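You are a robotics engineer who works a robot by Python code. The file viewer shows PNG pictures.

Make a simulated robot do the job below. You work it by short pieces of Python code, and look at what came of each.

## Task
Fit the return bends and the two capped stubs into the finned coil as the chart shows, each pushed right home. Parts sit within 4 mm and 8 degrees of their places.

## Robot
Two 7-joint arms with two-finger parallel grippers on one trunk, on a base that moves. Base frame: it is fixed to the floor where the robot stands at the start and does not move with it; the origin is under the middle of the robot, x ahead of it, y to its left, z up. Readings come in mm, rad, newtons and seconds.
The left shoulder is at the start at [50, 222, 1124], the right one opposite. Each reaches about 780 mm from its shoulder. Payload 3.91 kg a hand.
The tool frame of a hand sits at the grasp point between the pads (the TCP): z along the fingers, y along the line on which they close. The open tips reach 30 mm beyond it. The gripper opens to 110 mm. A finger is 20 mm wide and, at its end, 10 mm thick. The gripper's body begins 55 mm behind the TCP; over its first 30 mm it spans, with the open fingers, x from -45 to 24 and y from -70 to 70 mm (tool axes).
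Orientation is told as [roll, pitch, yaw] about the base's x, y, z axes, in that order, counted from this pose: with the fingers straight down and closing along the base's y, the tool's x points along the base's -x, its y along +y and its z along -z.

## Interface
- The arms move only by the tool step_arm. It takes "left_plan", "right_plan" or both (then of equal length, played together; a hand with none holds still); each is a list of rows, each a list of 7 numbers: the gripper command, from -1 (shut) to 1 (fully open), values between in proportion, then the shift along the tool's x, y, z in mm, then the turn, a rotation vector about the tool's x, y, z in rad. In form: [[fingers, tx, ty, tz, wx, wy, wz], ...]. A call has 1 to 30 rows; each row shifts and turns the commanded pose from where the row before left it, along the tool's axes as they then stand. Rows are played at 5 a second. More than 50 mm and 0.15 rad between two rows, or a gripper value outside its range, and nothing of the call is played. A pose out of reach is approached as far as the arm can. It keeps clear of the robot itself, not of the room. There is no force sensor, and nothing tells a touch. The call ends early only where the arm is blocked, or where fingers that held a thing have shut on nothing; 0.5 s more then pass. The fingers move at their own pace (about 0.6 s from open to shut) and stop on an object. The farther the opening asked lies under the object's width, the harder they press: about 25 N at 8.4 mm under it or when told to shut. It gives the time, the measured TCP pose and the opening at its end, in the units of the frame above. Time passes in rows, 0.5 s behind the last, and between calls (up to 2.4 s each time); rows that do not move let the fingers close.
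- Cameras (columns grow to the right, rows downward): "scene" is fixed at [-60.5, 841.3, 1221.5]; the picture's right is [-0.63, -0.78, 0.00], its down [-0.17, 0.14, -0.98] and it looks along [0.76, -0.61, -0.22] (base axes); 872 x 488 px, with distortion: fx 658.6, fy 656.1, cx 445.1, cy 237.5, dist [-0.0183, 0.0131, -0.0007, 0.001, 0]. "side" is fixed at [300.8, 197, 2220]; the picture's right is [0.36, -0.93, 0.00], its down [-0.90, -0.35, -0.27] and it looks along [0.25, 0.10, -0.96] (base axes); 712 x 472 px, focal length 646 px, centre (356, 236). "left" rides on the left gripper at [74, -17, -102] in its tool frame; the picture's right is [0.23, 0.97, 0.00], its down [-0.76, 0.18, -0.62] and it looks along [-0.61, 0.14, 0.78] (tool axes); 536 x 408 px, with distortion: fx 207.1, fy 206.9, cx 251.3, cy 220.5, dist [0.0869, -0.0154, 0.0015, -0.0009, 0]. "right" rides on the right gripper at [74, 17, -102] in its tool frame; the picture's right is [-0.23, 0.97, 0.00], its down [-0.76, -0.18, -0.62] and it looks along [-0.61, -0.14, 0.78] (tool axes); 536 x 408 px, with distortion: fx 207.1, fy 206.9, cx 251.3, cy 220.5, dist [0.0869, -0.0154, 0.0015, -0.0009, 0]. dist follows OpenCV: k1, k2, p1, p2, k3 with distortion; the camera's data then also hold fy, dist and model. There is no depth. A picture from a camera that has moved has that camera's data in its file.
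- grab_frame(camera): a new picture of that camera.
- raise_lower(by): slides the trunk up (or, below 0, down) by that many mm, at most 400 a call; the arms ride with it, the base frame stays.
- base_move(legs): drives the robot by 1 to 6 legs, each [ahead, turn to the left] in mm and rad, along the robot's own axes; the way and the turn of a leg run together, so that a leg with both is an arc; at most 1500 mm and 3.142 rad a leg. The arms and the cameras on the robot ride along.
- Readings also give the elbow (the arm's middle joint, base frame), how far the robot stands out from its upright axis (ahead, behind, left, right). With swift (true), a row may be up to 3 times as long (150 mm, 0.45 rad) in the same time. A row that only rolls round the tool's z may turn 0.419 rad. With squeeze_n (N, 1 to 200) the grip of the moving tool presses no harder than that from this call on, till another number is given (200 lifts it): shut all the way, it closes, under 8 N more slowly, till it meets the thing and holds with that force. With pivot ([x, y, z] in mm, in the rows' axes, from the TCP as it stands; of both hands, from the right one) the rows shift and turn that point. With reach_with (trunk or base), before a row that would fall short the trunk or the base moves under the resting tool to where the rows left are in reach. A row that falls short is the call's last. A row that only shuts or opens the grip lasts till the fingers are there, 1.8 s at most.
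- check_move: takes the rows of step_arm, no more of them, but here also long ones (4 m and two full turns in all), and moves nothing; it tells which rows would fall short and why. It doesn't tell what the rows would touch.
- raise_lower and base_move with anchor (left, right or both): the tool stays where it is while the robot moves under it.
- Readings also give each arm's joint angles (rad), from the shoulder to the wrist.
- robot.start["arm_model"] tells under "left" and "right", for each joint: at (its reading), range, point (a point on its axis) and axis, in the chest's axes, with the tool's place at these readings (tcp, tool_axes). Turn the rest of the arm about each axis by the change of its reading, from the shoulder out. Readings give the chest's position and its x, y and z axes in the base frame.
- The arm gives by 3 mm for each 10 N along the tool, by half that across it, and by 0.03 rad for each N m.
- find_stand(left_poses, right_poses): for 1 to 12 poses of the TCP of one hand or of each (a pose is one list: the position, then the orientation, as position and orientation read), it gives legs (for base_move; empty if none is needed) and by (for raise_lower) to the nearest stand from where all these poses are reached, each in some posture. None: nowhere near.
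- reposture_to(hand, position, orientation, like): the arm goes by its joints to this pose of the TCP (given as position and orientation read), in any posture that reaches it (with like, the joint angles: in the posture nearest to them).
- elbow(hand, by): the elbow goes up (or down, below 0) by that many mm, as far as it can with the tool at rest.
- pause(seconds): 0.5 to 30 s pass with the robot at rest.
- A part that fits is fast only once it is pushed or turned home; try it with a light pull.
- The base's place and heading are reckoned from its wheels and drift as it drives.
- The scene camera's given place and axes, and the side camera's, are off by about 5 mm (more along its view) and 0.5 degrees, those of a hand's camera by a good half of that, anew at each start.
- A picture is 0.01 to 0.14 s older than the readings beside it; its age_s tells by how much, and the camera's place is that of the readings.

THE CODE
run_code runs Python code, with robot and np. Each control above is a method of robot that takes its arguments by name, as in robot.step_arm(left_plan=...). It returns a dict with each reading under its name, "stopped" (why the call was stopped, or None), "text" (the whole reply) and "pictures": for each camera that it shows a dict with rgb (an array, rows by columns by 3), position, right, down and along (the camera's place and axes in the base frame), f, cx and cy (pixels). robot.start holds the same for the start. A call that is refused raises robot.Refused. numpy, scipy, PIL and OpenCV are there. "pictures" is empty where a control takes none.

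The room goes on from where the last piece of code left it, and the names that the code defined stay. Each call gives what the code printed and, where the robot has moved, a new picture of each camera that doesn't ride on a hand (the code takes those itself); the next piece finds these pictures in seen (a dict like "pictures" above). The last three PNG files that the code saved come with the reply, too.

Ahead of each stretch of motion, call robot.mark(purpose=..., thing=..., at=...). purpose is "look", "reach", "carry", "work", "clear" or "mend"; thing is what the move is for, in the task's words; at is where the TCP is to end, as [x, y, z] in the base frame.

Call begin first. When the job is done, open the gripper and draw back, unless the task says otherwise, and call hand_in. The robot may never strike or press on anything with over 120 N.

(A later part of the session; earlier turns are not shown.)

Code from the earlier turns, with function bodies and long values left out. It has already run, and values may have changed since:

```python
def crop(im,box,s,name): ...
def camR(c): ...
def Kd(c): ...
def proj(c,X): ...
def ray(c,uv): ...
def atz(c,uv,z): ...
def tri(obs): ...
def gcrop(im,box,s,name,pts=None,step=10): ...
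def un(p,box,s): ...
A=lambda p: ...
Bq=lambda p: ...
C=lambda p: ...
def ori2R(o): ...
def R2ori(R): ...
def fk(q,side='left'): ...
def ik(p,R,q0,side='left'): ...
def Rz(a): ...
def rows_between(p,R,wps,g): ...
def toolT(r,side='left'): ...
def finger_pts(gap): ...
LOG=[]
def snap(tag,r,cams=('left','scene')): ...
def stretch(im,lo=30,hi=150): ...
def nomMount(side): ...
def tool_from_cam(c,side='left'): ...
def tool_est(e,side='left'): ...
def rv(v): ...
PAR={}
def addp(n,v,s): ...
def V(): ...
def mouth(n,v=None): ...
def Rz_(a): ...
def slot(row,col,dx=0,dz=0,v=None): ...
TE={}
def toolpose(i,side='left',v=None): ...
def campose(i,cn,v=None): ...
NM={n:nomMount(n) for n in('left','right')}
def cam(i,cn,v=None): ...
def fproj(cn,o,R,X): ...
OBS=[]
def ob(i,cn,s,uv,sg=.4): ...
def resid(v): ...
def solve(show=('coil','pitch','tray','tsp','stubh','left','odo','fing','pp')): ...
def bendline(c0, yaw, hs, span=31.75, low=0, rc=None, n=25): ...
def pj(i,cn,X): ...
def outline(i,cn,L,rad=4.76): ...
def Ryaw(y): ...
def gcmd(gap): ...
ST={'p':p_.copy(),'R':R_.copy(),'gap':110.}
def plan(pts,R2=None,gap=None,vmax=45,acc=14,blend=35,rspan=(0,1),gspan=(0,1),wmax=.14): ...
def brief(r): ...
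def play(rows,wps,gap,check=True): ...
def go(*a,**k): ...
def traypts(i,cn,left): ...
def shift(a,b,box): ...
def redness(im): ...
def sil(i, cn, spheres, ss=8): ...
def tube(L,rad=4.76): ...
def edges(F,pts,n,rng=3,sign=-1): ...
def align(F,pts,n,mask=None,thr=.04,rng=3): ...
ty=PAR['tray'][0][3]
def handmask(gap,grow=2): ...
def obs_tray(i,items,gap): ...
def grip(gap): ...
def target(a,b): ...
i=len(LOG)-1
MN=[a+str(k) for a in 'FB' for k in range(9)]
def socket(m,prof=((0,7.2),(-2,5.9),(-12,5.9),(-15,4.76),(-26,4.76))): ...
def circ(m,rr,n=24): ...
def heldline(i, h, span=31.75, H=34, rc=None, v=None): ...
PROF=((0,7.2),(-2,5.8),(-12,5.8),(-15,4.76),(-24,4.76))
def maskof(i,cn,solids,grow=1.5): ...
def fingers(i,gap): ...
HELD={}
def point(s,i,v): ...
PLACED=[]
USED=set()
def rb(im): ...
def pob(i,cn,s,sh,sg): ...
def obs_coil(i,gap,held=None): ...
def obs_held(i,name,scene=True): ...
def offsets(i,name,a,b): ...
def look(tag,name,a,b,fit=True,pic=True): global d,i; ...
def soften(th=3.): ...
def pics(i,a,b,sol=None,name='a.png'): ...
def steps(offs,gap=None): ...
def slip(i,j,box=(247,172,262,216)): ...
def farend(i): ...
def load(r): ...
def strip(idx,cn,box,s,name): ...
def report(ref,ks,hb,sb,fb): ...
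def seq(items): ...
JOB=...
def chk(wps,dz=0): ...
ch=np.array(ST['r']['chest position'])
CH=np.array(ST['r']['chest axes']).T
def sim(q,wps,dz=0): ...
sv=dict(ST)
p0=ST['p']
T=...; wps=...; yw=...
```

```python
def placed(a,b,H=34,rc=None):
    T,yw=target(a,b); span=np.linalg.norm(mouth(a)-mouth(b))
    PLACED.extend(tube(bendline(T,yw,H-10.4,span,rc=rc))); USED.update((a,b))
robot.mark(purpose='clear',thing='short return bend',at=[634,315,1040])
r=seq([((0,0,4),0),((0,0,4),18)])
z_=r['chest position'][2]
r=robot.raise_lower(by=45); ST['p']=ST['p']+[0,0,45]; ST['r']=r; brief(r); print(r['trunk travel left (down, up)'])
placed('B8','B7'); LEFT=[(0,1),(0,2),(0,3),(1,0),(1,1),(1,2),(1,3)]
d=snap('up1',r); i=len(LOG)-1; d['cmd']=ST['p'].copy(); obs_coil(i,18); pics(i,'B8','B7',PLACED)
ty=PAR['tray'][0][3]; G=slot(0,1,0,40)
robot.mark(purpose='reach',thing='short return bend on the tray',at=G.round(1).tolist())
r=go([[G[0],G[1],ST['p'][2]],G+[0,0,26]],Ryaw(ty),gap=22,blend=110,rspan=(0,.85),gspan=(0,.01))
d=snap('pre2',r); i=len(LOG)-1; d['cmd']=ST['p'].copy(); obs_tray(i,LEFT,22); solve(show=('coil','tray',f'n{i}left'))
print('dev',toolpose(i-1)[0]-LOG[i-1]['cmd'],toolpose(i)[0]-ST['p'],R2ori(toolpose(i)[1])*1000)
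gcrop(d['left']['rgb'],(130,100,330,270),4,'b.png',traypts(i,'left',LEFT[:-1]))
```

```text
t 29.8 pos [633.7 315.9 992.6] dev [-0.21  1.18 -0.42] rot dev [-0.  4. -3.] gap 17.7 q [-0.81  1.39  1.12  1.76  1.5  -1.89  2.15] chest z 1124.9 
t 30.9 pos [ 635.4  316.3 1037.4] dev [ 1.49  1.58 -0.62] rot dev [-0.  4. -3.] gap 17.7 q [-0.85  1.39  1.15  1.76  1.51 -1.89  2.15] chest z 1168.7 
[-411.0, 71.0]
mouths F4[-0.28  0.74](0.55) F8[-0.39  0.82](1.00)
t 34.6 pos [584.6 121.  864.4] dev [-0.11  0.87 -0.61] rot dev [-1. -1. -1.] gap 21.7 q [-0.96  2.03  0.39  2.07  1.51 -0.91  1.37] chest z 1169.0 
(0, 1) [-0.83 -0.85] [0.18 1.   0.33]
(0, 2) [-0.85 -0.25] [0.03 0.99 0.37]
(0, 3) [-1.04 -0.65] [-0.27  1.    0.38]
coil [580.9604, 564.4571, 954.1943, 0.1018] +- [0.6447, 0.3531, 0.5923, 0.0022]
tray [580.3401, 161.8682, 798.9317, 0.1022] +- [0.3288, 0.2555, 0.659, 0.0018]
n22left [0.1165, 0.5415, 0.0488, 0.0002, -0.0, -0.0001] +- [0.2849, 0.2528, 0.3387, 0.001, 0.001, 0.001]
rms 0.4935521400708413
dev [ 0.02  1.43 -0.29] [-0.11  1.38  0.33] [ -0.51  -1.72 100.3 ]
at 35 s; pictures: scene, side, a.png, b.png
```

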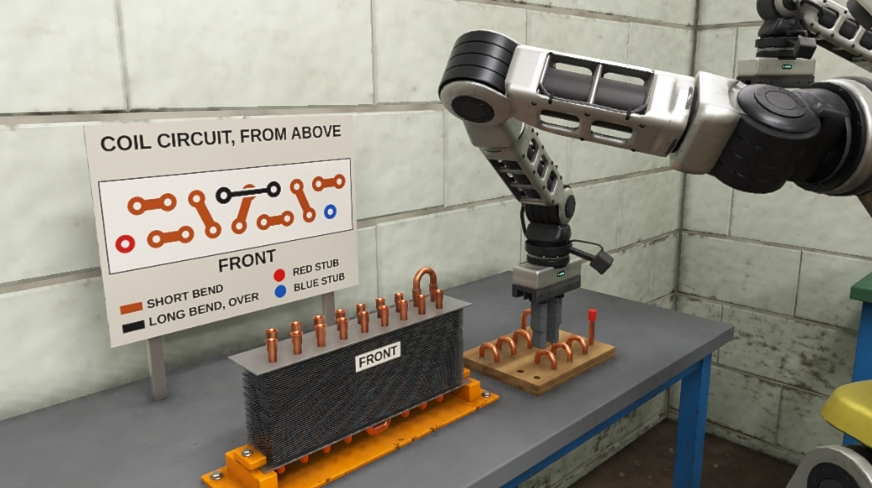

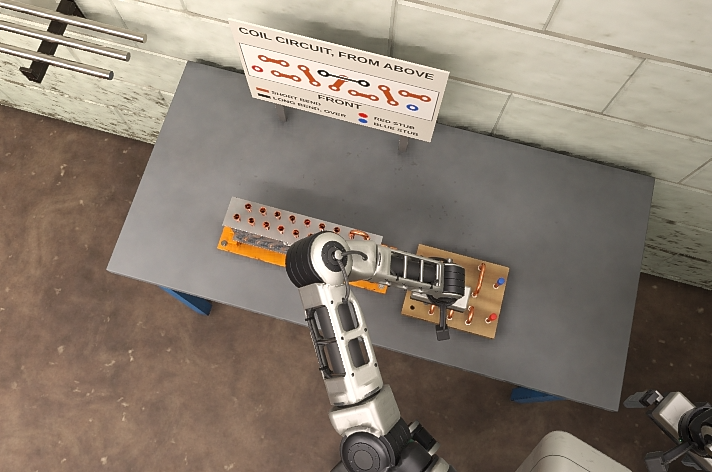

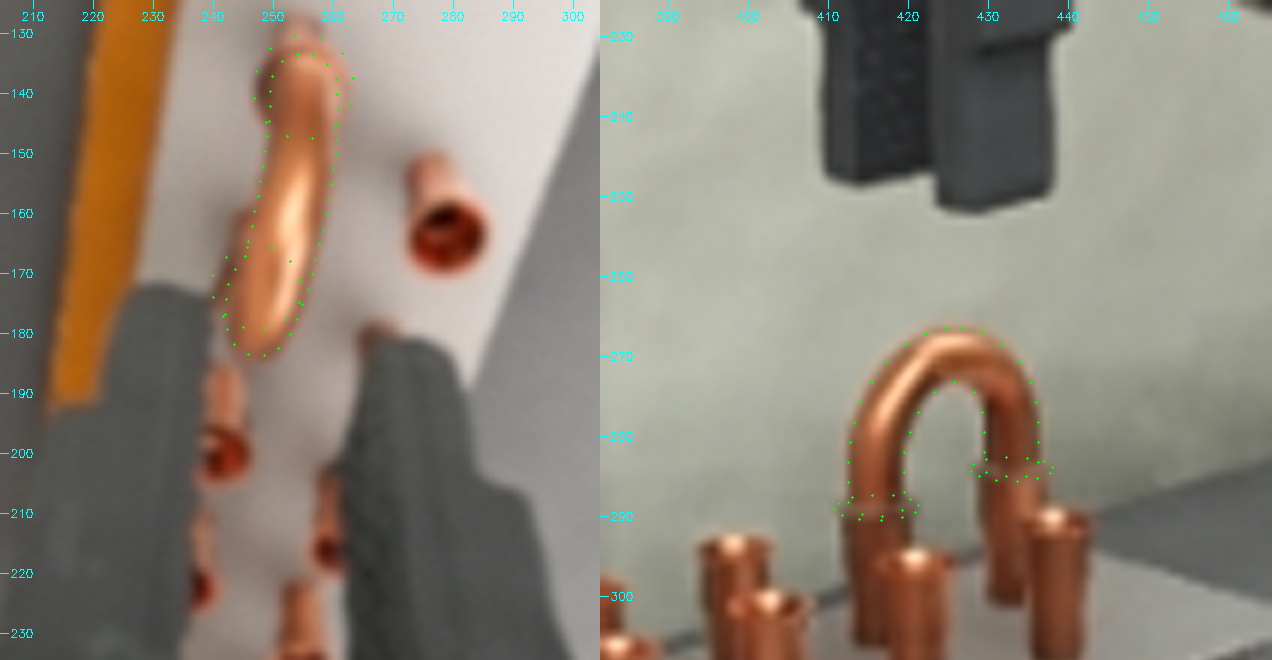

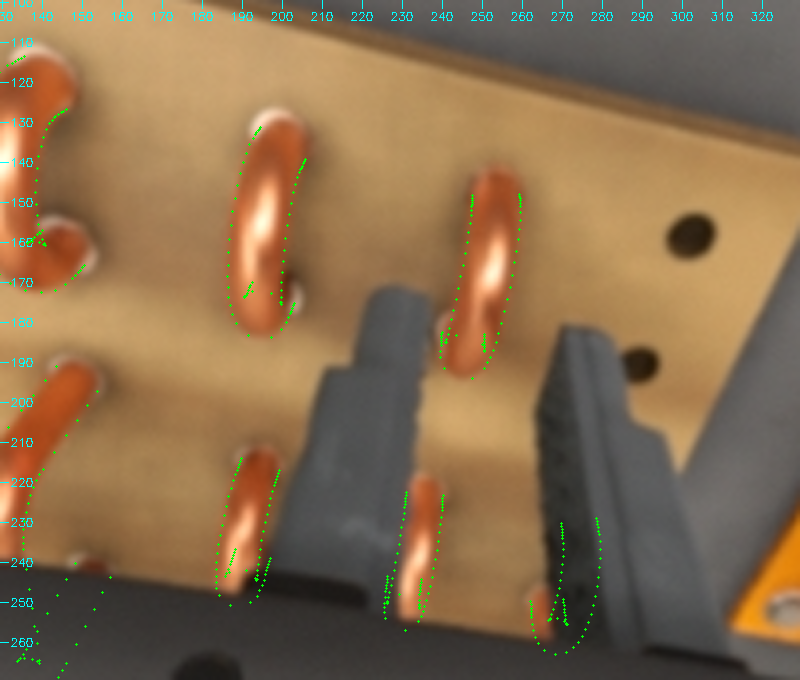

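```python
import time
from scipy.spatial import cKDTree
ST['p']=ST['p']+[0,1.0,.3]
def clearance(wps,gap,held=None,skip=None):
    ob_=[np.concatenate(PLACED)]+[np.concatenate(socket(mouth(n),PROF)) for n in MN]
    c0=PAR['coil'][0]; ob_.append(c0[:3]+np.array([[x,y,z] for x in np.arange(-28,60,7) for y in np.arange(-302,35,7) for z in(-24,)]+[[x,-302,z] for x in np.arange(-28,60,7) for z in np.arange(-170,-24,7)])@Rz_(c0[3]).T)
    for rc in LEFT:
        if rc!=skip: ob_.append(np.concatenate(tube(bendline(slot(*rc),ty,44,63.5,rc=14) if rc==(1,3) else bendline(slot(*rc),ty,22))))
    for rc in STUBS:
        if rc!=skip: ob_.append(np.concatenate([circ(slot(*rc,0,z),6.7) for z in range(0,62,4)]))
    tree=cKDTree(np.concatenate(ob_))
    pts=[[x,s*(gap/2+dd),z] for s in(-1,1) for x in(-10,-5,0,5,10) for z in range(-50,31,5) for dd in(0,5,10 if z>6 else 16)]+[[x,y,-55] for x in range(-45,25,10) for y in range(-70,71,10)]+[[74+a,-17+b,-80] for a in(-20,0,20) for b in(-20,0,20)]
    pts=np.array(pts,float)
    if held is not None: pts=np.r_[pts,held]
    out=[]; pr=(ST['p'],ST['R'])
    for p,R in wps:
        out.append(int(min(tree.query(pts@R_.T+p_)[0].min() for p_,R_ in((p,R),((p+pr[0])/2,R))))); pr=(p,R)
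    return out
STUBS=[(0,4),(1,4)]
def pick(rc,dz=40):
    G=slot(*rc,0,dz); dv=toolpose(len(LOG)-1)[0]-ST['p']; G=G-.5*np.r_[dv[:2],0]
    rows,wps,gap=plan([G+[0,0,12],G],Ryaw(PAR['tray'][0][3]),rspan=(0,.5),acc=12)
    r=play(rows+[[-1,0,0,0,0,0,0]],wps,0); d=snap(f'grip{rc}',r); d['cmd']=ST['p'].copy(); return r
def heldpts(span,H,rc): return np.concatenate(tube(bendline([0,0,-H],0,H,span,rc=rc)*[1,1,-1]+[0,0,18]))[::5]
def carry(name,rc,a,b,thing='short return bend',zt=1058,dry=False):
    span,H,rr=HELD[name]; T,yw=target(a,b); p0=ST['p']; hz=T[2]+18+H+13
    pl=plan([[p0[0],p0[1],zt],[T[0],T[1],zt],[T[0],T[1],hz]],Ryaw(yw),blend=[90,25],rspan=(.15,.88))
    cl=clearance(pl[1],9.5,heldpts(span,H,rr),rc); print('clear',cl); assert min(cl)>=7
    if dry: return pl
    robot.mark(purpose='carry',thing=thing,at=(T+[0,0,18+H-10.4]).round(1).tolist())
    return play(*pl)
r=pick((0,1)); assert 7<r['left_finger_gap']<11; print(farend(len(LOG)-1))
LEFT.remove((0,1))
HELD['h2']=(31.75,34,None); addp('h2',[0,0,18.1,0,0],[.7,.15,.9,.015,.015])
r=carry('h2',(0,1),'F7','B6'); t0=time.time()
e=look('hov2','h2','F7','B6'); print(time.time()-t0)
```

```text
t 36.0 pos [586.4 120.  838.6] dev [ 1.71  0.18 -0.33] rot dev [-2. -3.  2.] gap 9.0 q [-1.03  2.13  0.33  2.02  1.5  -0.76  1.42] chest z 1170.4 
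212.9
clear [21, 22, 34, 53, 88, 125, 113, 91, 56, 29, 24, 27, 19, 13]
t 39.5 pos [ 617.2  353.  1020. ] dev [0.81 0.21 0.81] rot dev [-2. -0. -3.] gap 9.0 q [ 0.63  2.01 -0.85  1.77  1.89 -1.34  0.94] chest z 1170.4 
mouths F2[0.37 0.72](0.61) F3[0.45 0.8 ](0.72) F4[0.52 0.69](0.87) F5[0.43 0.99](0.99) F6[0.78 0.87](0.92) F7[0.54 0.  ](0.64) F8[0.84 0.92](1.00) B1[0.42 0.64](0.63) B2[0.4  0.66](0.75) B3[0.37 1.  ](0.89)
hand held (array([-0.18, -0.04]), np.float64(-0.12344498863247227), np.float64(0.19081272084805653), np.float64(0.2255751826964364))
scene leg 1 (array([ 0.86, -0.71]), np.float64(0.0004650440775752738), np.float64(0.16071428571428573), np.float64(0.1782697909885566))
scene leg -1 (array([ 0.8 , -0.43]), np.float64(-0.18058354041171062), np.float64(0.5714285714285714), np.float64(0.08471397864743635))
coil [581.0892, 564.6344, 954.0859, 0.1013] +- [0.5259, 0.3347, 0.5447, 0.0018]
n24left [0.0281, -0.6308, -0.2676, -0.0005, -0.0, 0.0002] +- [0.2516, 0.262, 0.324, 0.001, 0.001, 0.0009]
rms 0.49213715074246905
tips-mouths [[-0.08, -1.3, 14.45], [-0.04, -1.34, 14.3]] held [0.208, -0.033, 17.768, 0.007, 0.002] tool dev [ 0.09 -0.66  1.03] ori [ -2.48   2.59 623.11]
11.018604516983032
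at 40 s; pictures: scene, side, a.png
```

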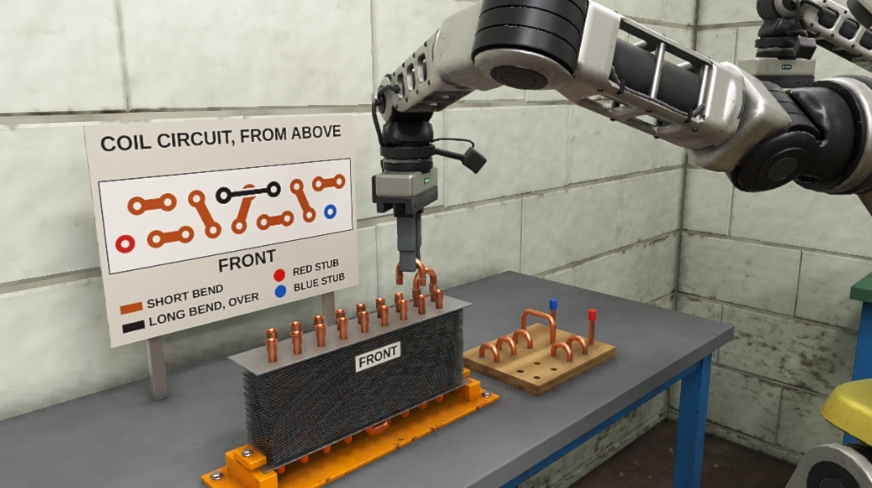

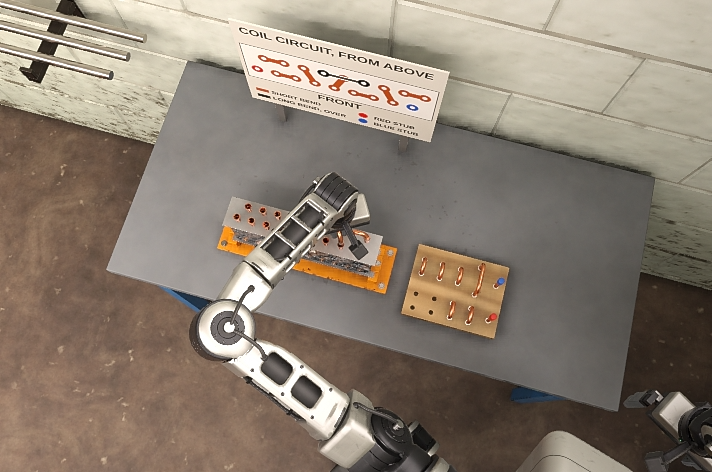

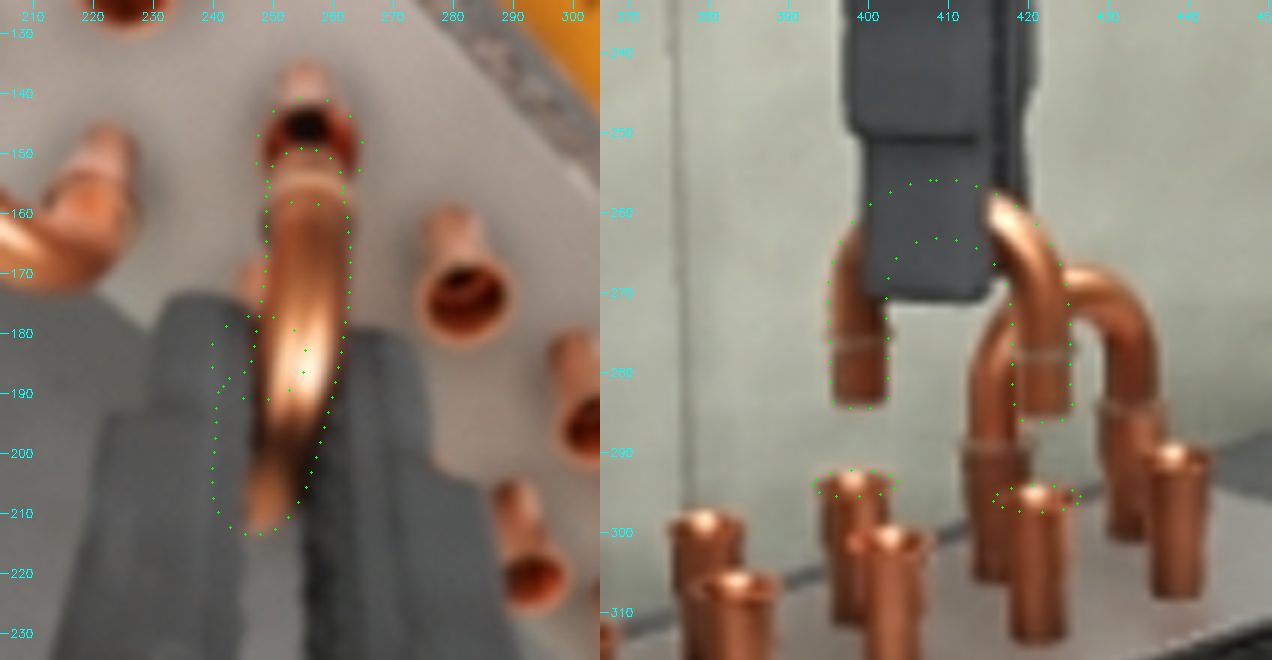

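```python
def press(name,a,b,e,thing='short return bend',give=6,k=.5):
    m=e.mean(0); dv=toolpose(len(LOG)-1)[0]-ST['p']; cx,cy=-(m-k*dv)[:2]; top=m[2]-dv[2]+.5
    robot.mark(purpose='work',thing=thing,at=(ST['p']+[cx,cy,-top-10.4]).round(1).tolist())
    zs=[top*.55,2.5,-1.5,-6,-10,-10.4-give/2,-10.4-give]
    r=steps([(cx,cy,z-top) for z in zs])
    look('push'+name,name,a,b,fit=False,pic=False); span,H,rc=HELD[name]; obs_coil(i,9,tube(heldline(i,PAR[name][0],span,H,rc))); solve(show=()); e=offsets(i,name,a,b)
    pics(i,a,b,tube(heldline(i,PAR[name][0],span,H,rc))); print('load',load(r),'far',farend(i-1),farend(i)); return e
e=press('h2','F7','B6',e)
```

```text
t 41.1 pos [616.6 352.6 995.8] dev [ 0.11 -1.17  6.85] rot dev [-1. -3. -0.] gap 9.0 q [ 0.62  1.98 -0.91  1.77  1.86 -1.27  0.94] chest z 1171.0 
mouths F3[0.39 0.15](0.66) F4[0.35 0.04](0.82) F5[0.37 0.16](0.93) F6[0.22 0.24](0.70) F8[ 0.43 -0.22](0.97) B3[0.34 0.21](0.87)
rms 0.4865608272500874
tips-mouths [[0.19, 0.02, -10.37], [0.22, -0.0, -10.36]] held [0.191, -0.034, 17.778, 0.007, 0.002] tool dev [-0.03 -0.39  6.56] ori [ -3.7   -2.06 623.9 ]
load 1.22 far 212.7 212.8
at 41 s; pictures: scene, side, a.png
```

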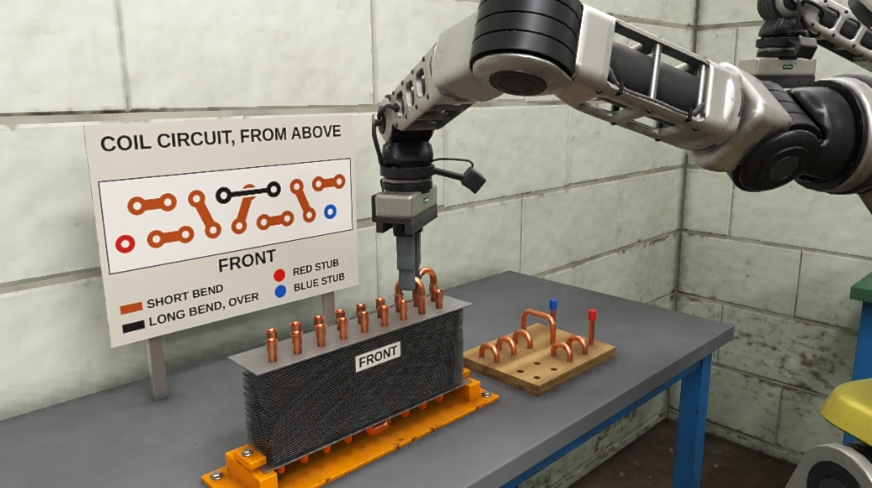

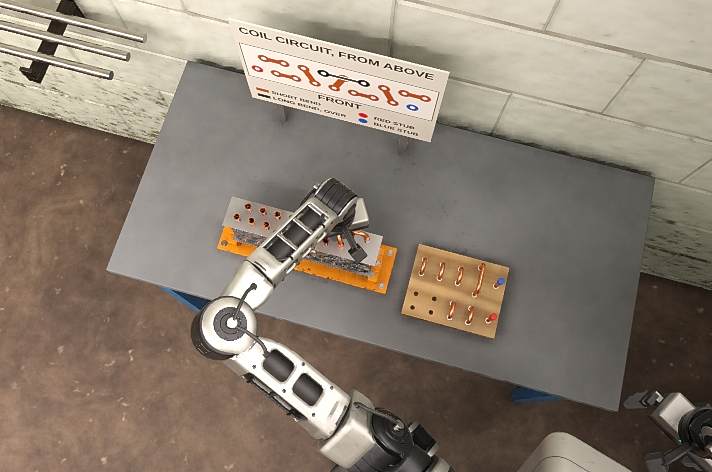

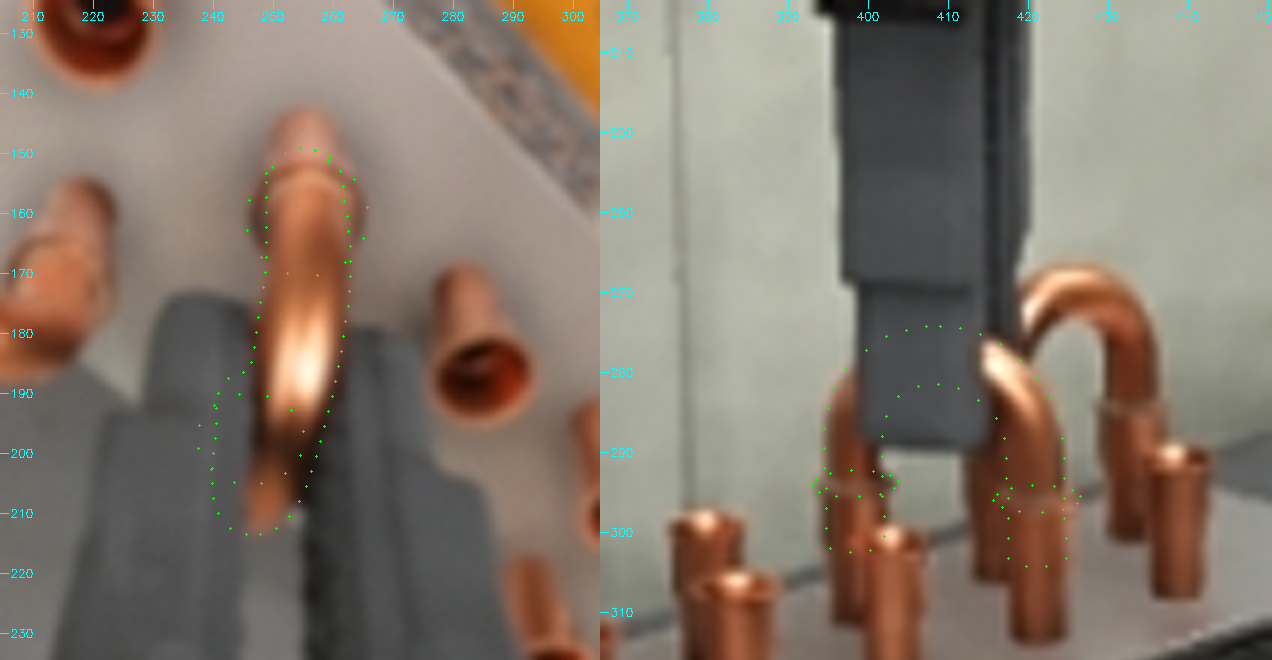

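```python
iP=i
r=steps([(0,0,3),(0,0,6),(0,0,8)])
look('pull2','h2','F7','B6',fit=False,pic=False)
report(iP,[iP,i],(274,164,296,200),(418,275,428,292),(392,240,424,268))
strip([iP,i],'left',(243,135,271,180),10,'a.png')
```

```text
t 42.0 pos [616.8 353.1 996.3] dev [ 0.31 -0.67 -0.65] rot dev [-3.  1. -1.] gap 9.0 q [ 0.62  1.99 -0.9   1.77  1.87 -1.28  0.94] chest z 1169.3 
pushh2 cmd z 989.0 z 995.6 load 1.22 far 212.8 hand [-0.  0.] scene bend [0. 0.] scene finger [-0. -0.]
pull2 cmd z 997.0 z 997.2 load 0.0 far 212.8 hand [-0.26 -0.72] scene bend [ 0.29 -0.95] scene finger [-0.12 -1.  ]
at 42 s; pictures: scene, side, a.png
```

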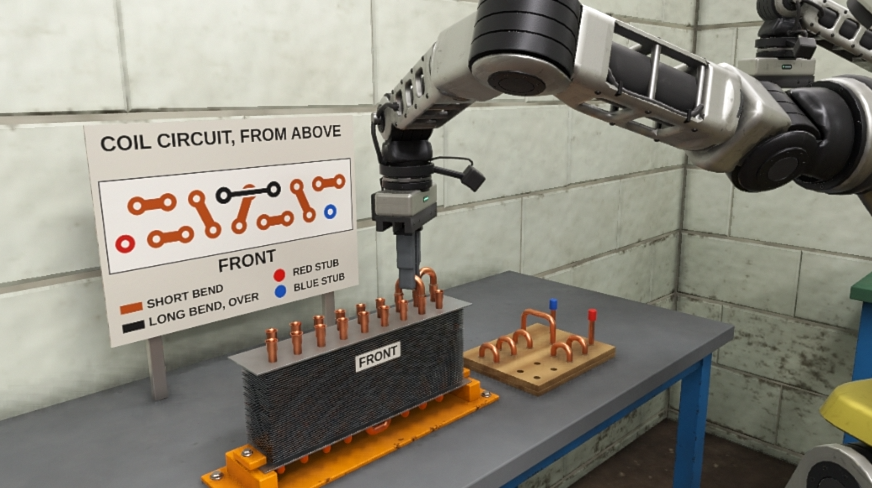

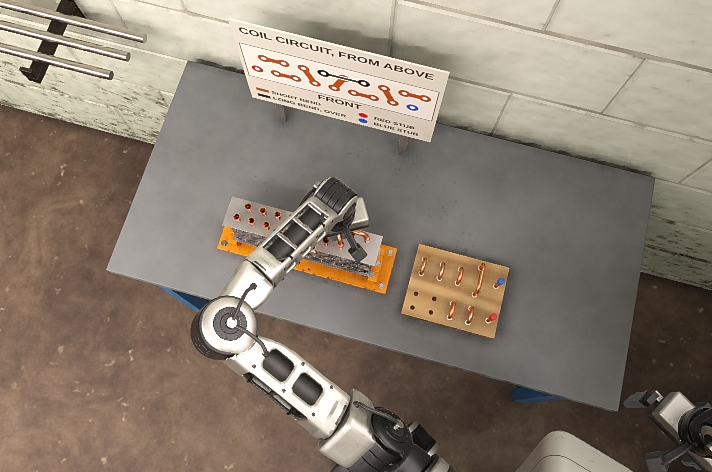

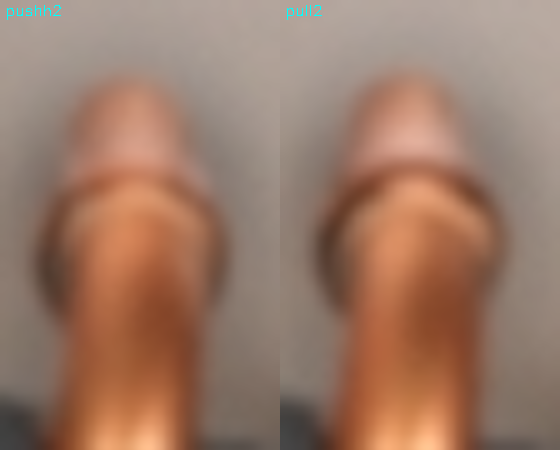

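```python
r=steps([(0,0,8),(0,0,22),(0,0,30),(0,0,22),(0,0,12),(0,0,7),(0,0,3),(0,0,-1),(0,0,-5),(0,0,-8)])
look('push2b','h2','F7','B6',fit=False,pic=False)
report(iP,[i],(274,164,296,200),(418,275,428,292),(392,240,424,268))
sh=shift(LOG[iP]['scene']['rgb'],LOG[i]['scene']['rgb'],(418,275,428,292)); assert abs(sh[1])<.5
def release_and_reach(a,b,rc,thing='short return bend',nxt='short return bend on the tray',H=34,rr=None,dz=40,up=32,gap=22,pre=26,og=17):
    global d,i,ty
    p0=ST['p'].copy(); robot.mark(purpose='clear',thing=thing,at=(p0+[0,0,up+6]).round(1).tolist())
    seq([((0,0,4),0),((0,0,4),og)])
    if b: placed(a,b,H,rr)
    ty=PAR['tray'][0][3]; G=slot(*rc,0,dz); p0=ST['p']; zt=p0[2]+up+15
    pl=plan([[p0[0],p0[1],zt],[G[0],G[1],zt],G+[0,0,pre]],Ryaw(ty),gap=gap,blend=[22,110],rspan=(.14,.85),gspan=(.3,.31))
    cl=clearance(pl[1],og); print('clear',cl); assert min(cl)>=2 and min(cl[3:])>=7
    robot.mark(purpose='reach',thing=nxt,at=G.round(1).tolist())
    r=play(*pl)
    d=snap(f'pre{rc}',r); i=len(LOG)-1; d['cmd']=ST['p'].copy(); obs_tray(i,LEFT,gap); solve(show=('tray',))
    print('dev',toolpose(i)[0]-ST['p'],R2ori(toolpose(i)[1])*1000)
    gcrop(d['scene']['rgb'],(255,245,460,370),6,'a.png',sil(i,'scene',PLACED)[0][::6],step=0)
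release_and_reach('F7','B6',(0,2))
```

```text
t 44.2 pos [617.3 354.1 995. ] dev [0.81 0.33 6.05] rot dev [-5. -6. -0.] gap 9.0 q [ 0.62  1.99 -0.91  1.77  1.87 -1.26  0.94] chest z 1168.9 
push2b cmd z 989.0 z 995.8 load 1.26 far 212.7 hand [ 0.05 -0.04] scene bend [-0.05  0.01] scene finger [-0.03  0.08]
t 45.0 pos [617.2 354.7 991.8] dev [ 0.71  0.93 -1.15] rot dev [-0. -1. -0.] gap 17.0 q [ 0.61  1.98 -0.91  1.77  1.86 -1.27  0.94] chest z 1169.8 
clear [3, 3, 16, 28, 39, 64, 95, 118, 135, 95, 65, 35, 17, 11]
t 48.3 pos [589.   77.1 865. ] dev [ 0.04 -1.09  0.25] rot dev [ 5.  3. -2.] gap 21.7 q [ 0.7   1.13 -0.94  2.02  1.19 -1.56  1.33] chest z 1168.6 
(0, 2) [ 0.31 -0.31] [0.14 1.   0.46]
(0, 3) [0.34 0.2 ] [-0.08  1.    0.38]
tray [580.3186, 161.9534, 798.764, 0.1024] +- [0.3023, 0.2389, 0.6132, 0.0016]
rms 0.48745646164182205
dev [-0.73 -1.63  1.22] [ 4.21  2.22 99.27]
at 48 s; pictures: scene, side, a.png
```

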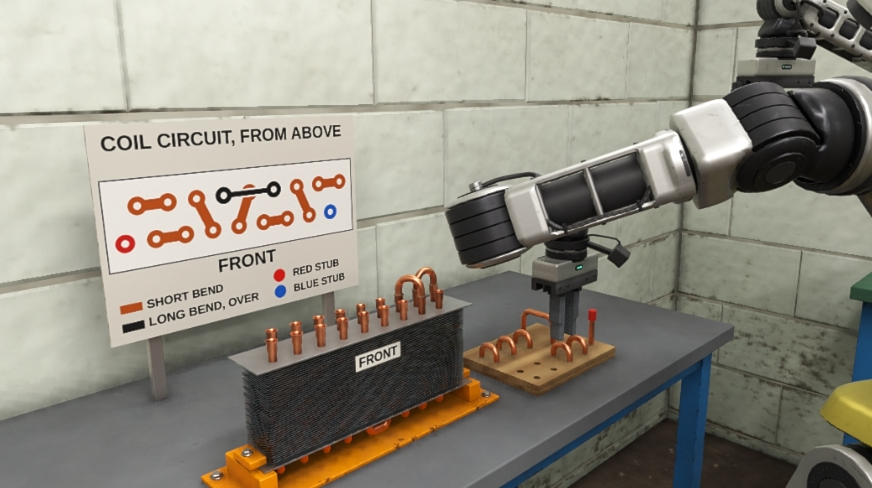

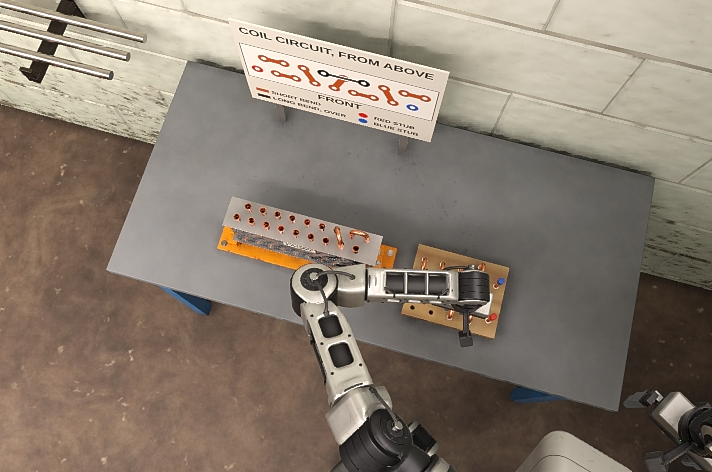

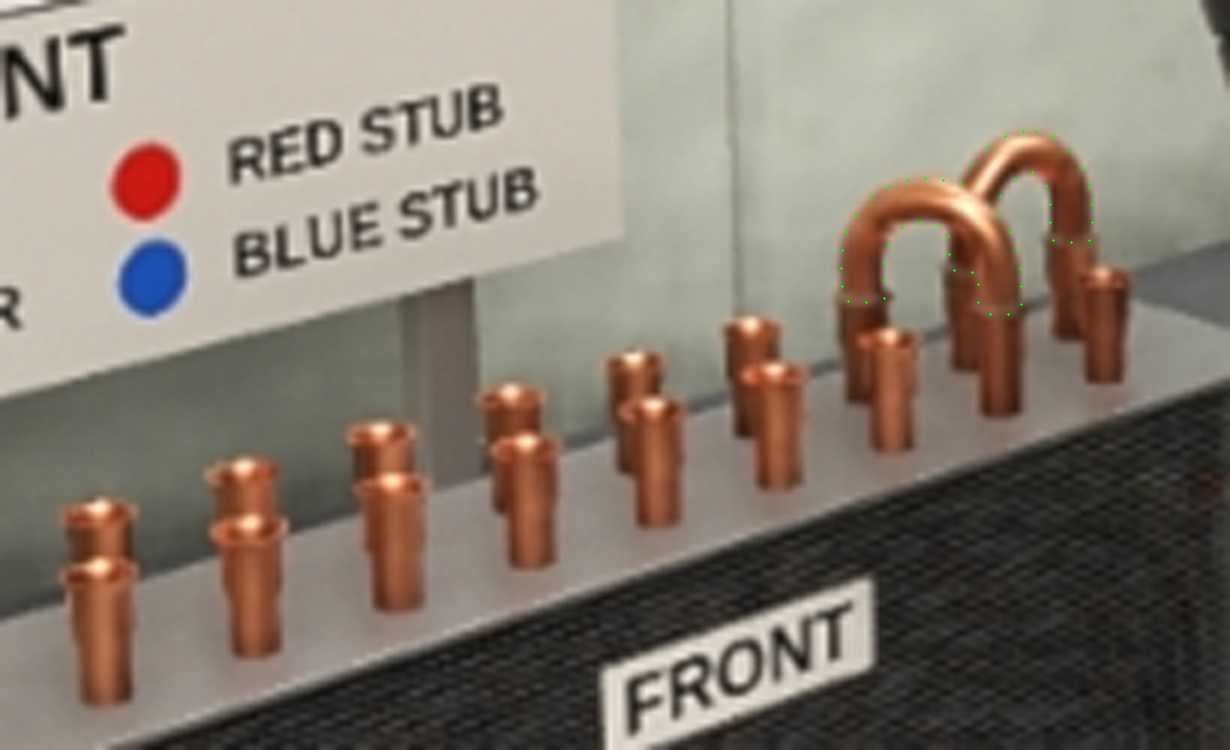

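```python
r=ST['r']; print(r['left_elbow'])
ch=np.array(r['chest position']); CH=np.array(r['chest axes']).T
def armclear(q,top=983):
    J=fk(q)[2]@CH.T+ch; pts=np.concatenate([np.linspace(J[2],J[3],12),np.linspace(J[3],J[5],15)])
    c0=PAR['coil'][0]; O=np.array([np.r_[mouth(n)[:2],top] for n in MN]+[c0[:3]+Rz_(c0[3])@[x,y,-24] for x in(-28,0,28,55) for y in np.arange(-302,35,10)])
    return round(np.linalg.norm(pts[:,None]-O[None],axis=2).min())
q0=np.array(r['left_joint angles']); print(armclear(q0))
for rc in LEFT+STUBS:
    G=slot(*rc,0,40); q,e_,el=sim(q0,[(ST['p']+(G-ST['p'])*s,ST['R']) for s in np.linspace(0,1,6)]); print(rc,q,el,armclear(q))
```

```text
[477.8, 344.0, 1066.2]
135
(0, 2) [ 0.65  1.12 -0.97  1.99  1.14 -1.49  1.32] [ 473.2   340.96 1059.86] 130
(0, 3) [ 0.72  0.97 -0.99  1.93  1.1  -1.57  1.37] [ 490.23  305.97 1038.54] 124
(1, 0) [ 0.64  1.26 -0.91  1.72  1.28 -1.37  0.95] [ 459.34  368.22 1091.26] 98
(1, 1) [ 0.7   1.14 -0.92  1.7   1.22 -1.45  1.02] [ 476.21  343.45 1070.39] 105
(1, 2) [ 0.76  1.02 -0.95  1.66  1.17 -1.51  1.08] [ 492.65  314.1  1053.57] 110
(1, 3) [ 0.82  0.89 -0.98  1.6   1.13 -1.56  1.13] [ 507.61  281.07 1041.16] 114
(0, 4) [ 0.78  0.83 -1.02  1.84  1.06 -1.62  1.41] [ 504.63  267.89 1023.88] 119
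(1, 4) [ 0.88  0.77 -1.01  1.52  1.09 -1.59  1.16] [ 520.25  245.1  1033.13] 120
at 48 s; pictures: none, as the robot has not moved
```

```python
def fetch(name,rc,a,b):
    global r
    r=pick(rc); assert 7<r['left_finger_gap']<11; print(farend(len(LOG)-1),r['left_elbow'])
    LEFT.remove(rc); HELD[name]=(31.75,34,None); addp(name,[0,0,18.1,0,0],[.7,.15,.9,.015,.015])
    r=carry(name,rc,a,b); print('elbow',r['left_elbow'])
    return look('hov'+name,name,a,b)
e=fetch('h3',(0,2),'F6','F5')
```

```text
t 49.7 pos [590.   79.3 838.7] dev [ 0.72  0.24 -0.06] rot dev [ 5.  3. -2.] gap 8.8 q [ 0.65  1.11 -0.96  1.98  1.14 -1.5   1.31] chest z 1168.6 
212.7 [473.0, 341.5, 1058.8]
clear [22, 23, 35, 52, 73, 100, 129, 141, 116, 93, 70, 47, 37, 26, 25, 20, 17, 13]
t 53.7 pos [ 599.8  390.5 1017.8] dev [ 1.08 -0.5  -1.3 ] rot dev [-3.  2. -3.] gap 8.8 q [ 0.94  2.01 -1.08  1.74  1.81 -1.44  1.89] chest z 1169.2 
elbow [318.7, 435.4, 1243.1]
mouths
hand held (array([-0.95, -0.09]), np.float64(-0.1980823313202179), np.float64(0.2791519434628975), np.float64(0.35273823858531866))
scene leg 1 (array([-0.2 , -3.19]), np.float64(0.2676256538102495), np.float64(0.5158730158730159), np.float64(0.5379485086352004))
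scene leg -1 (array([-1.8 , -2.37]), np.float64(0.06116935123398551), np.float64(0.208), np.float64(0.555113947093223))
coil [580.9401, 564.7087, 953.6828, 0.1016] +- [0.4637, 0.313, 0.537, 0.0016]
n30left [0.0943, -0.0158, 0.343, -0.0, -0.0, 0.0] +- [0.3849, 0.3617, 0.4401, 0.001, 0.001, 0.001]
rms 0.5026578097595936
tips-mouths [[-12.62, 38.09, 46.38], [-11.96, 36.53, 56.41]] held [-0.057, -0.097, 16.739, 0.02, 0.003] tool dev [-7.65 21.59 33.98] ori [  81.78 -324.51 1655.45]
at 54 s; pictures: scene, side, a.png
```

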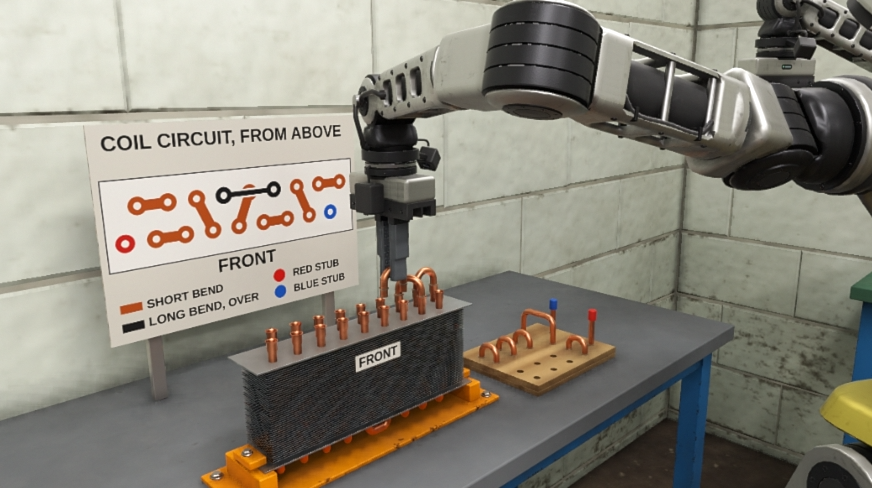

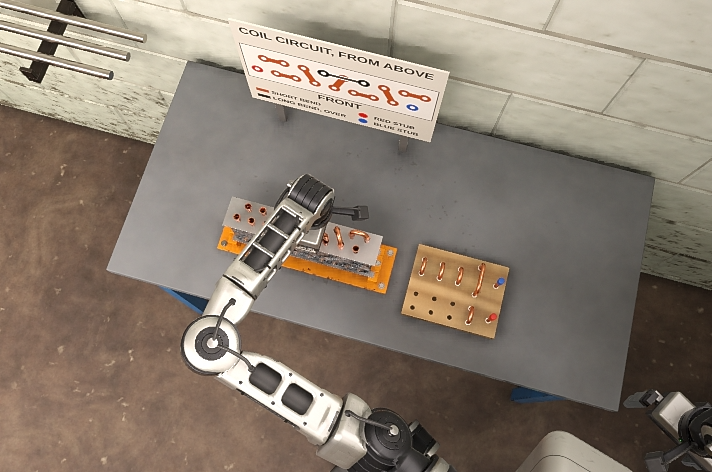

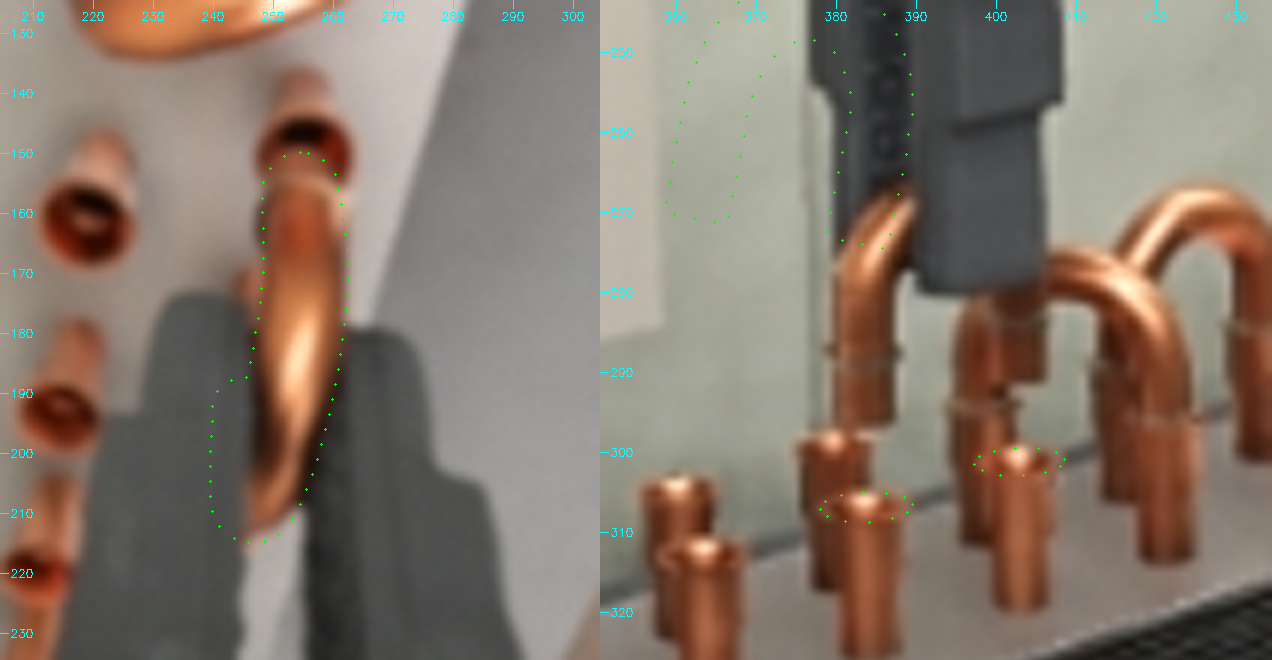

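```python
def tool_from_cam(c,side='left'):
    t,M=NM[side]; R=camR(c).T@M
    return np.array(c['position'])-R@t,R
OBS[:]=[o for o in OBS if o[0]!=i]; TE.clear(); PAR[f'n{i}left'][0]=np.zeros(6); PAR['h3'][0]=PAR['h3'][1].copy(); solve(show=())
obs_coil(i,9,tube(heldline(i,PAR['h3'][0]))); obs_held(i,'h3'); solve(show=('coil',f'n{i}left')); e=offsets(i,'h3','F6','F5'); pics(i,'F6','F5',tube(heldline(i,PAR['h3'][0])))
print('grip cmd',LOG[i-1]['cmd'],slot(0,2,0,40))
```

```text
rms 0.4874563620708031
mouths F6[ 0.81 -0.91](0.61) F8[1.14 1.22](1.00) B4[ 1.01 -0.11](0.68) B5[1.13 0.06](1.00)
hand held (array([-1.3 ,  0.52]), np.float64(-0.15324546689222893), np.float64(0.1696113074204947), np.float64(0.19026339059666783))
scene leg 1 (array([-0.94, -1.75]), np.float64(0.019522611821945004), np.float64(0.11206896551724138), np.float64(0.033726337555729465))
scene leg -1 (array([-0.61, -1.89]), np.float64(0.06486602656695681), np.float64(0.48760330578512395), np.float64(0.1351243556949207))
coil [580.8123, 564.702, 953.7966, 0.1017] +- [0.452, 0.3075, 0.5115, 0.0015]
n30left [0.6182, -0.0567, 0.4993, 0.0, -0.0002, 0.0002] +- [0.2462, 0.2175, 0.3881, 0.001, 0.001, 0.001]
rms 0.5057345356907339
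tips-mouths [[1.24, -0.83, 13.41], [1.33, -0.81, 13.37]] held [-0.055, -0.112, 17.401, 0.02, -0.001] tool dev [ 0.41 -0.82 -0.52] ori [   1.84    2.72 1669.53]
grip cmd [589.28  79.06 838.76] [588.86  78.25 838.62]
at 54 s; pictures: a.png
```

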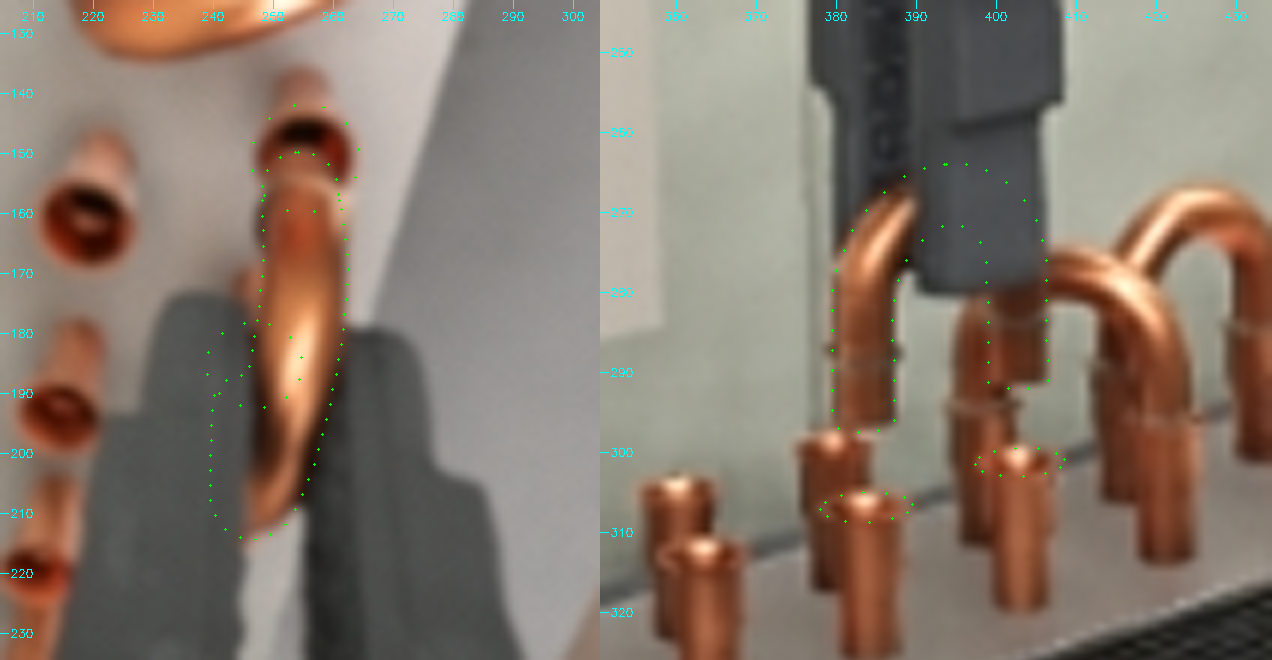

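```python
e=press('h3','F6','F5',e,k=.35)
```

```text
t 55.3 pos [599.4 392.2 995.5] dev [1.82 0.67 7.21] rot dev [-2. -5. -1.] gap 8.8 q [ 0.93  2.   -1.16  1.74  1.8  -1.35  1.89] chest z 1169.2 
mouths F8[-1.02 -0.63](1.00) B5[-0.81 -0.1 ](1.00)
rms 0.5036533543442806
tips-mouths [[0.55, 0.03, -9.73], [0.62, 0.05, -9.75]] held [-0.066, -0.112, 17.403, 0.02, -0.002] tool dev [ 0.58 -0.56  7.18] ori [  -5.48    2.41 1670.  ]
load 1.56 far 212.5 212.5
at 55 s; pictures: scene, side, a.png
```

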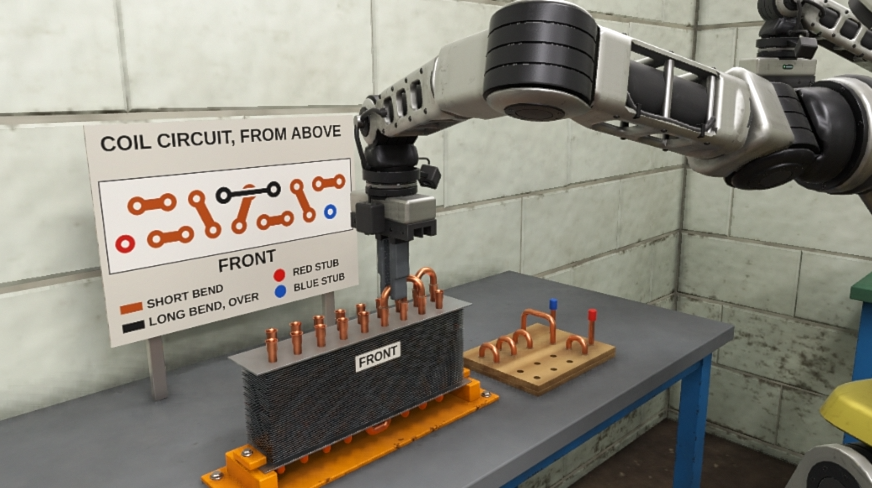

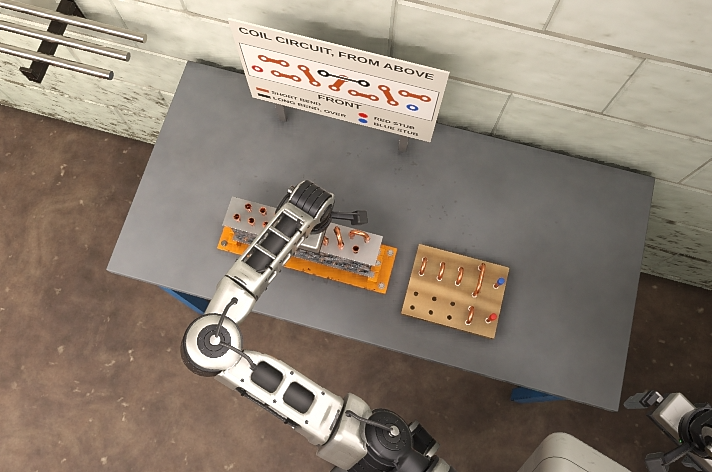

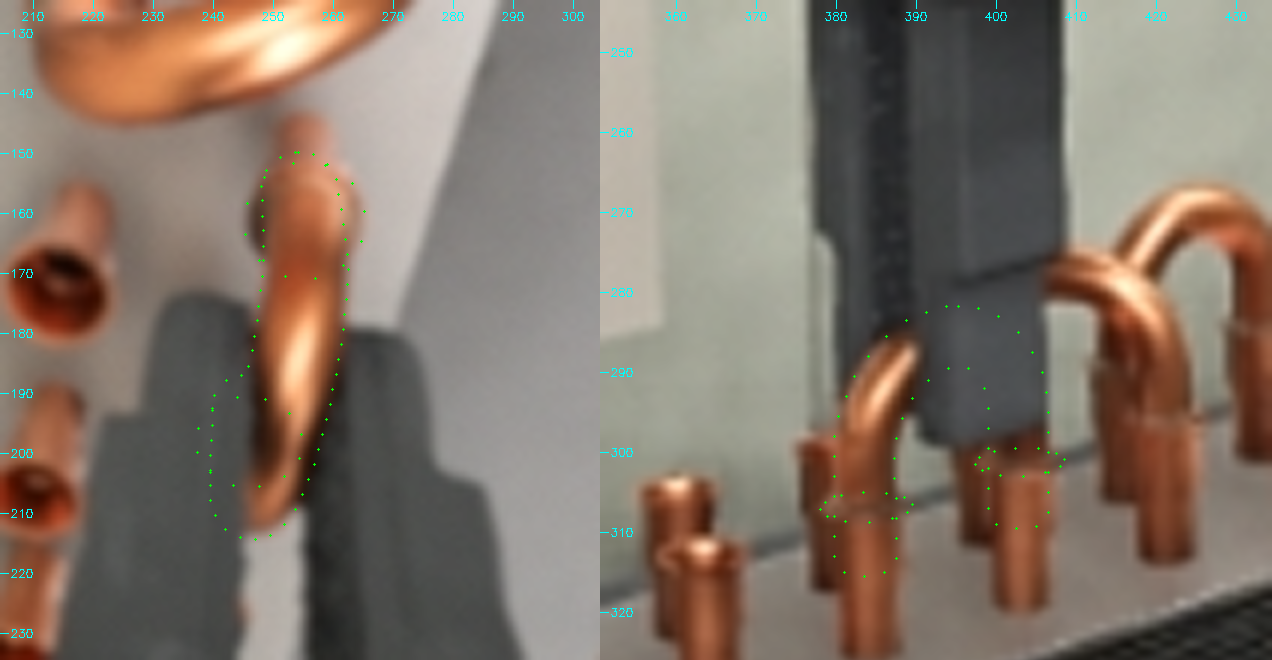

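```python
release_and_reach('F6','F5',(0,3)); r=ST['r']; print(r['left_elbow'],armclear(np.array(r['left_joint angles'])))
```

```text
t 56.3 pos [597.9 391.  992.2] dev [ 0.32 -0.53 -0.09] rot dev [ 4.  2. -2.] gap 16.9 q [ 0.92  2.   -1.16  1.75  1.79 -1.35  1.9 ] chest z 1168.7 
clear [2, 2, 17, 26, 30, 33, 50, 76, 90, 109, 132, 154, 127, 97, 65, 35, 16, 13, 10]
t 60.5 pos [593.4  33.9 864.7] dev [ 0.22 -2.5   0.1 ] rot dev [-3. -1. -5.] gap 21.6 q [ 0.89  1.02 -1.14  1.96  1.2  -1.55  1.42] chest z 1167.7 
(0, 3) [-0.71 -0.02] [0.09 1.   0.49]
tray [580.3082, 161.9149, 798.5221, 0.1027] +- [0.2858, 0.2305, 0.5875, 0.0015]
rms 0.5032967281091593
dev [ 0.14 -2.28  0.91] [-3.65 -2.29 97.43]
[503.8, 308.1, 1067.8] 130
at 60 s; pictures: scene, side, a.png
```

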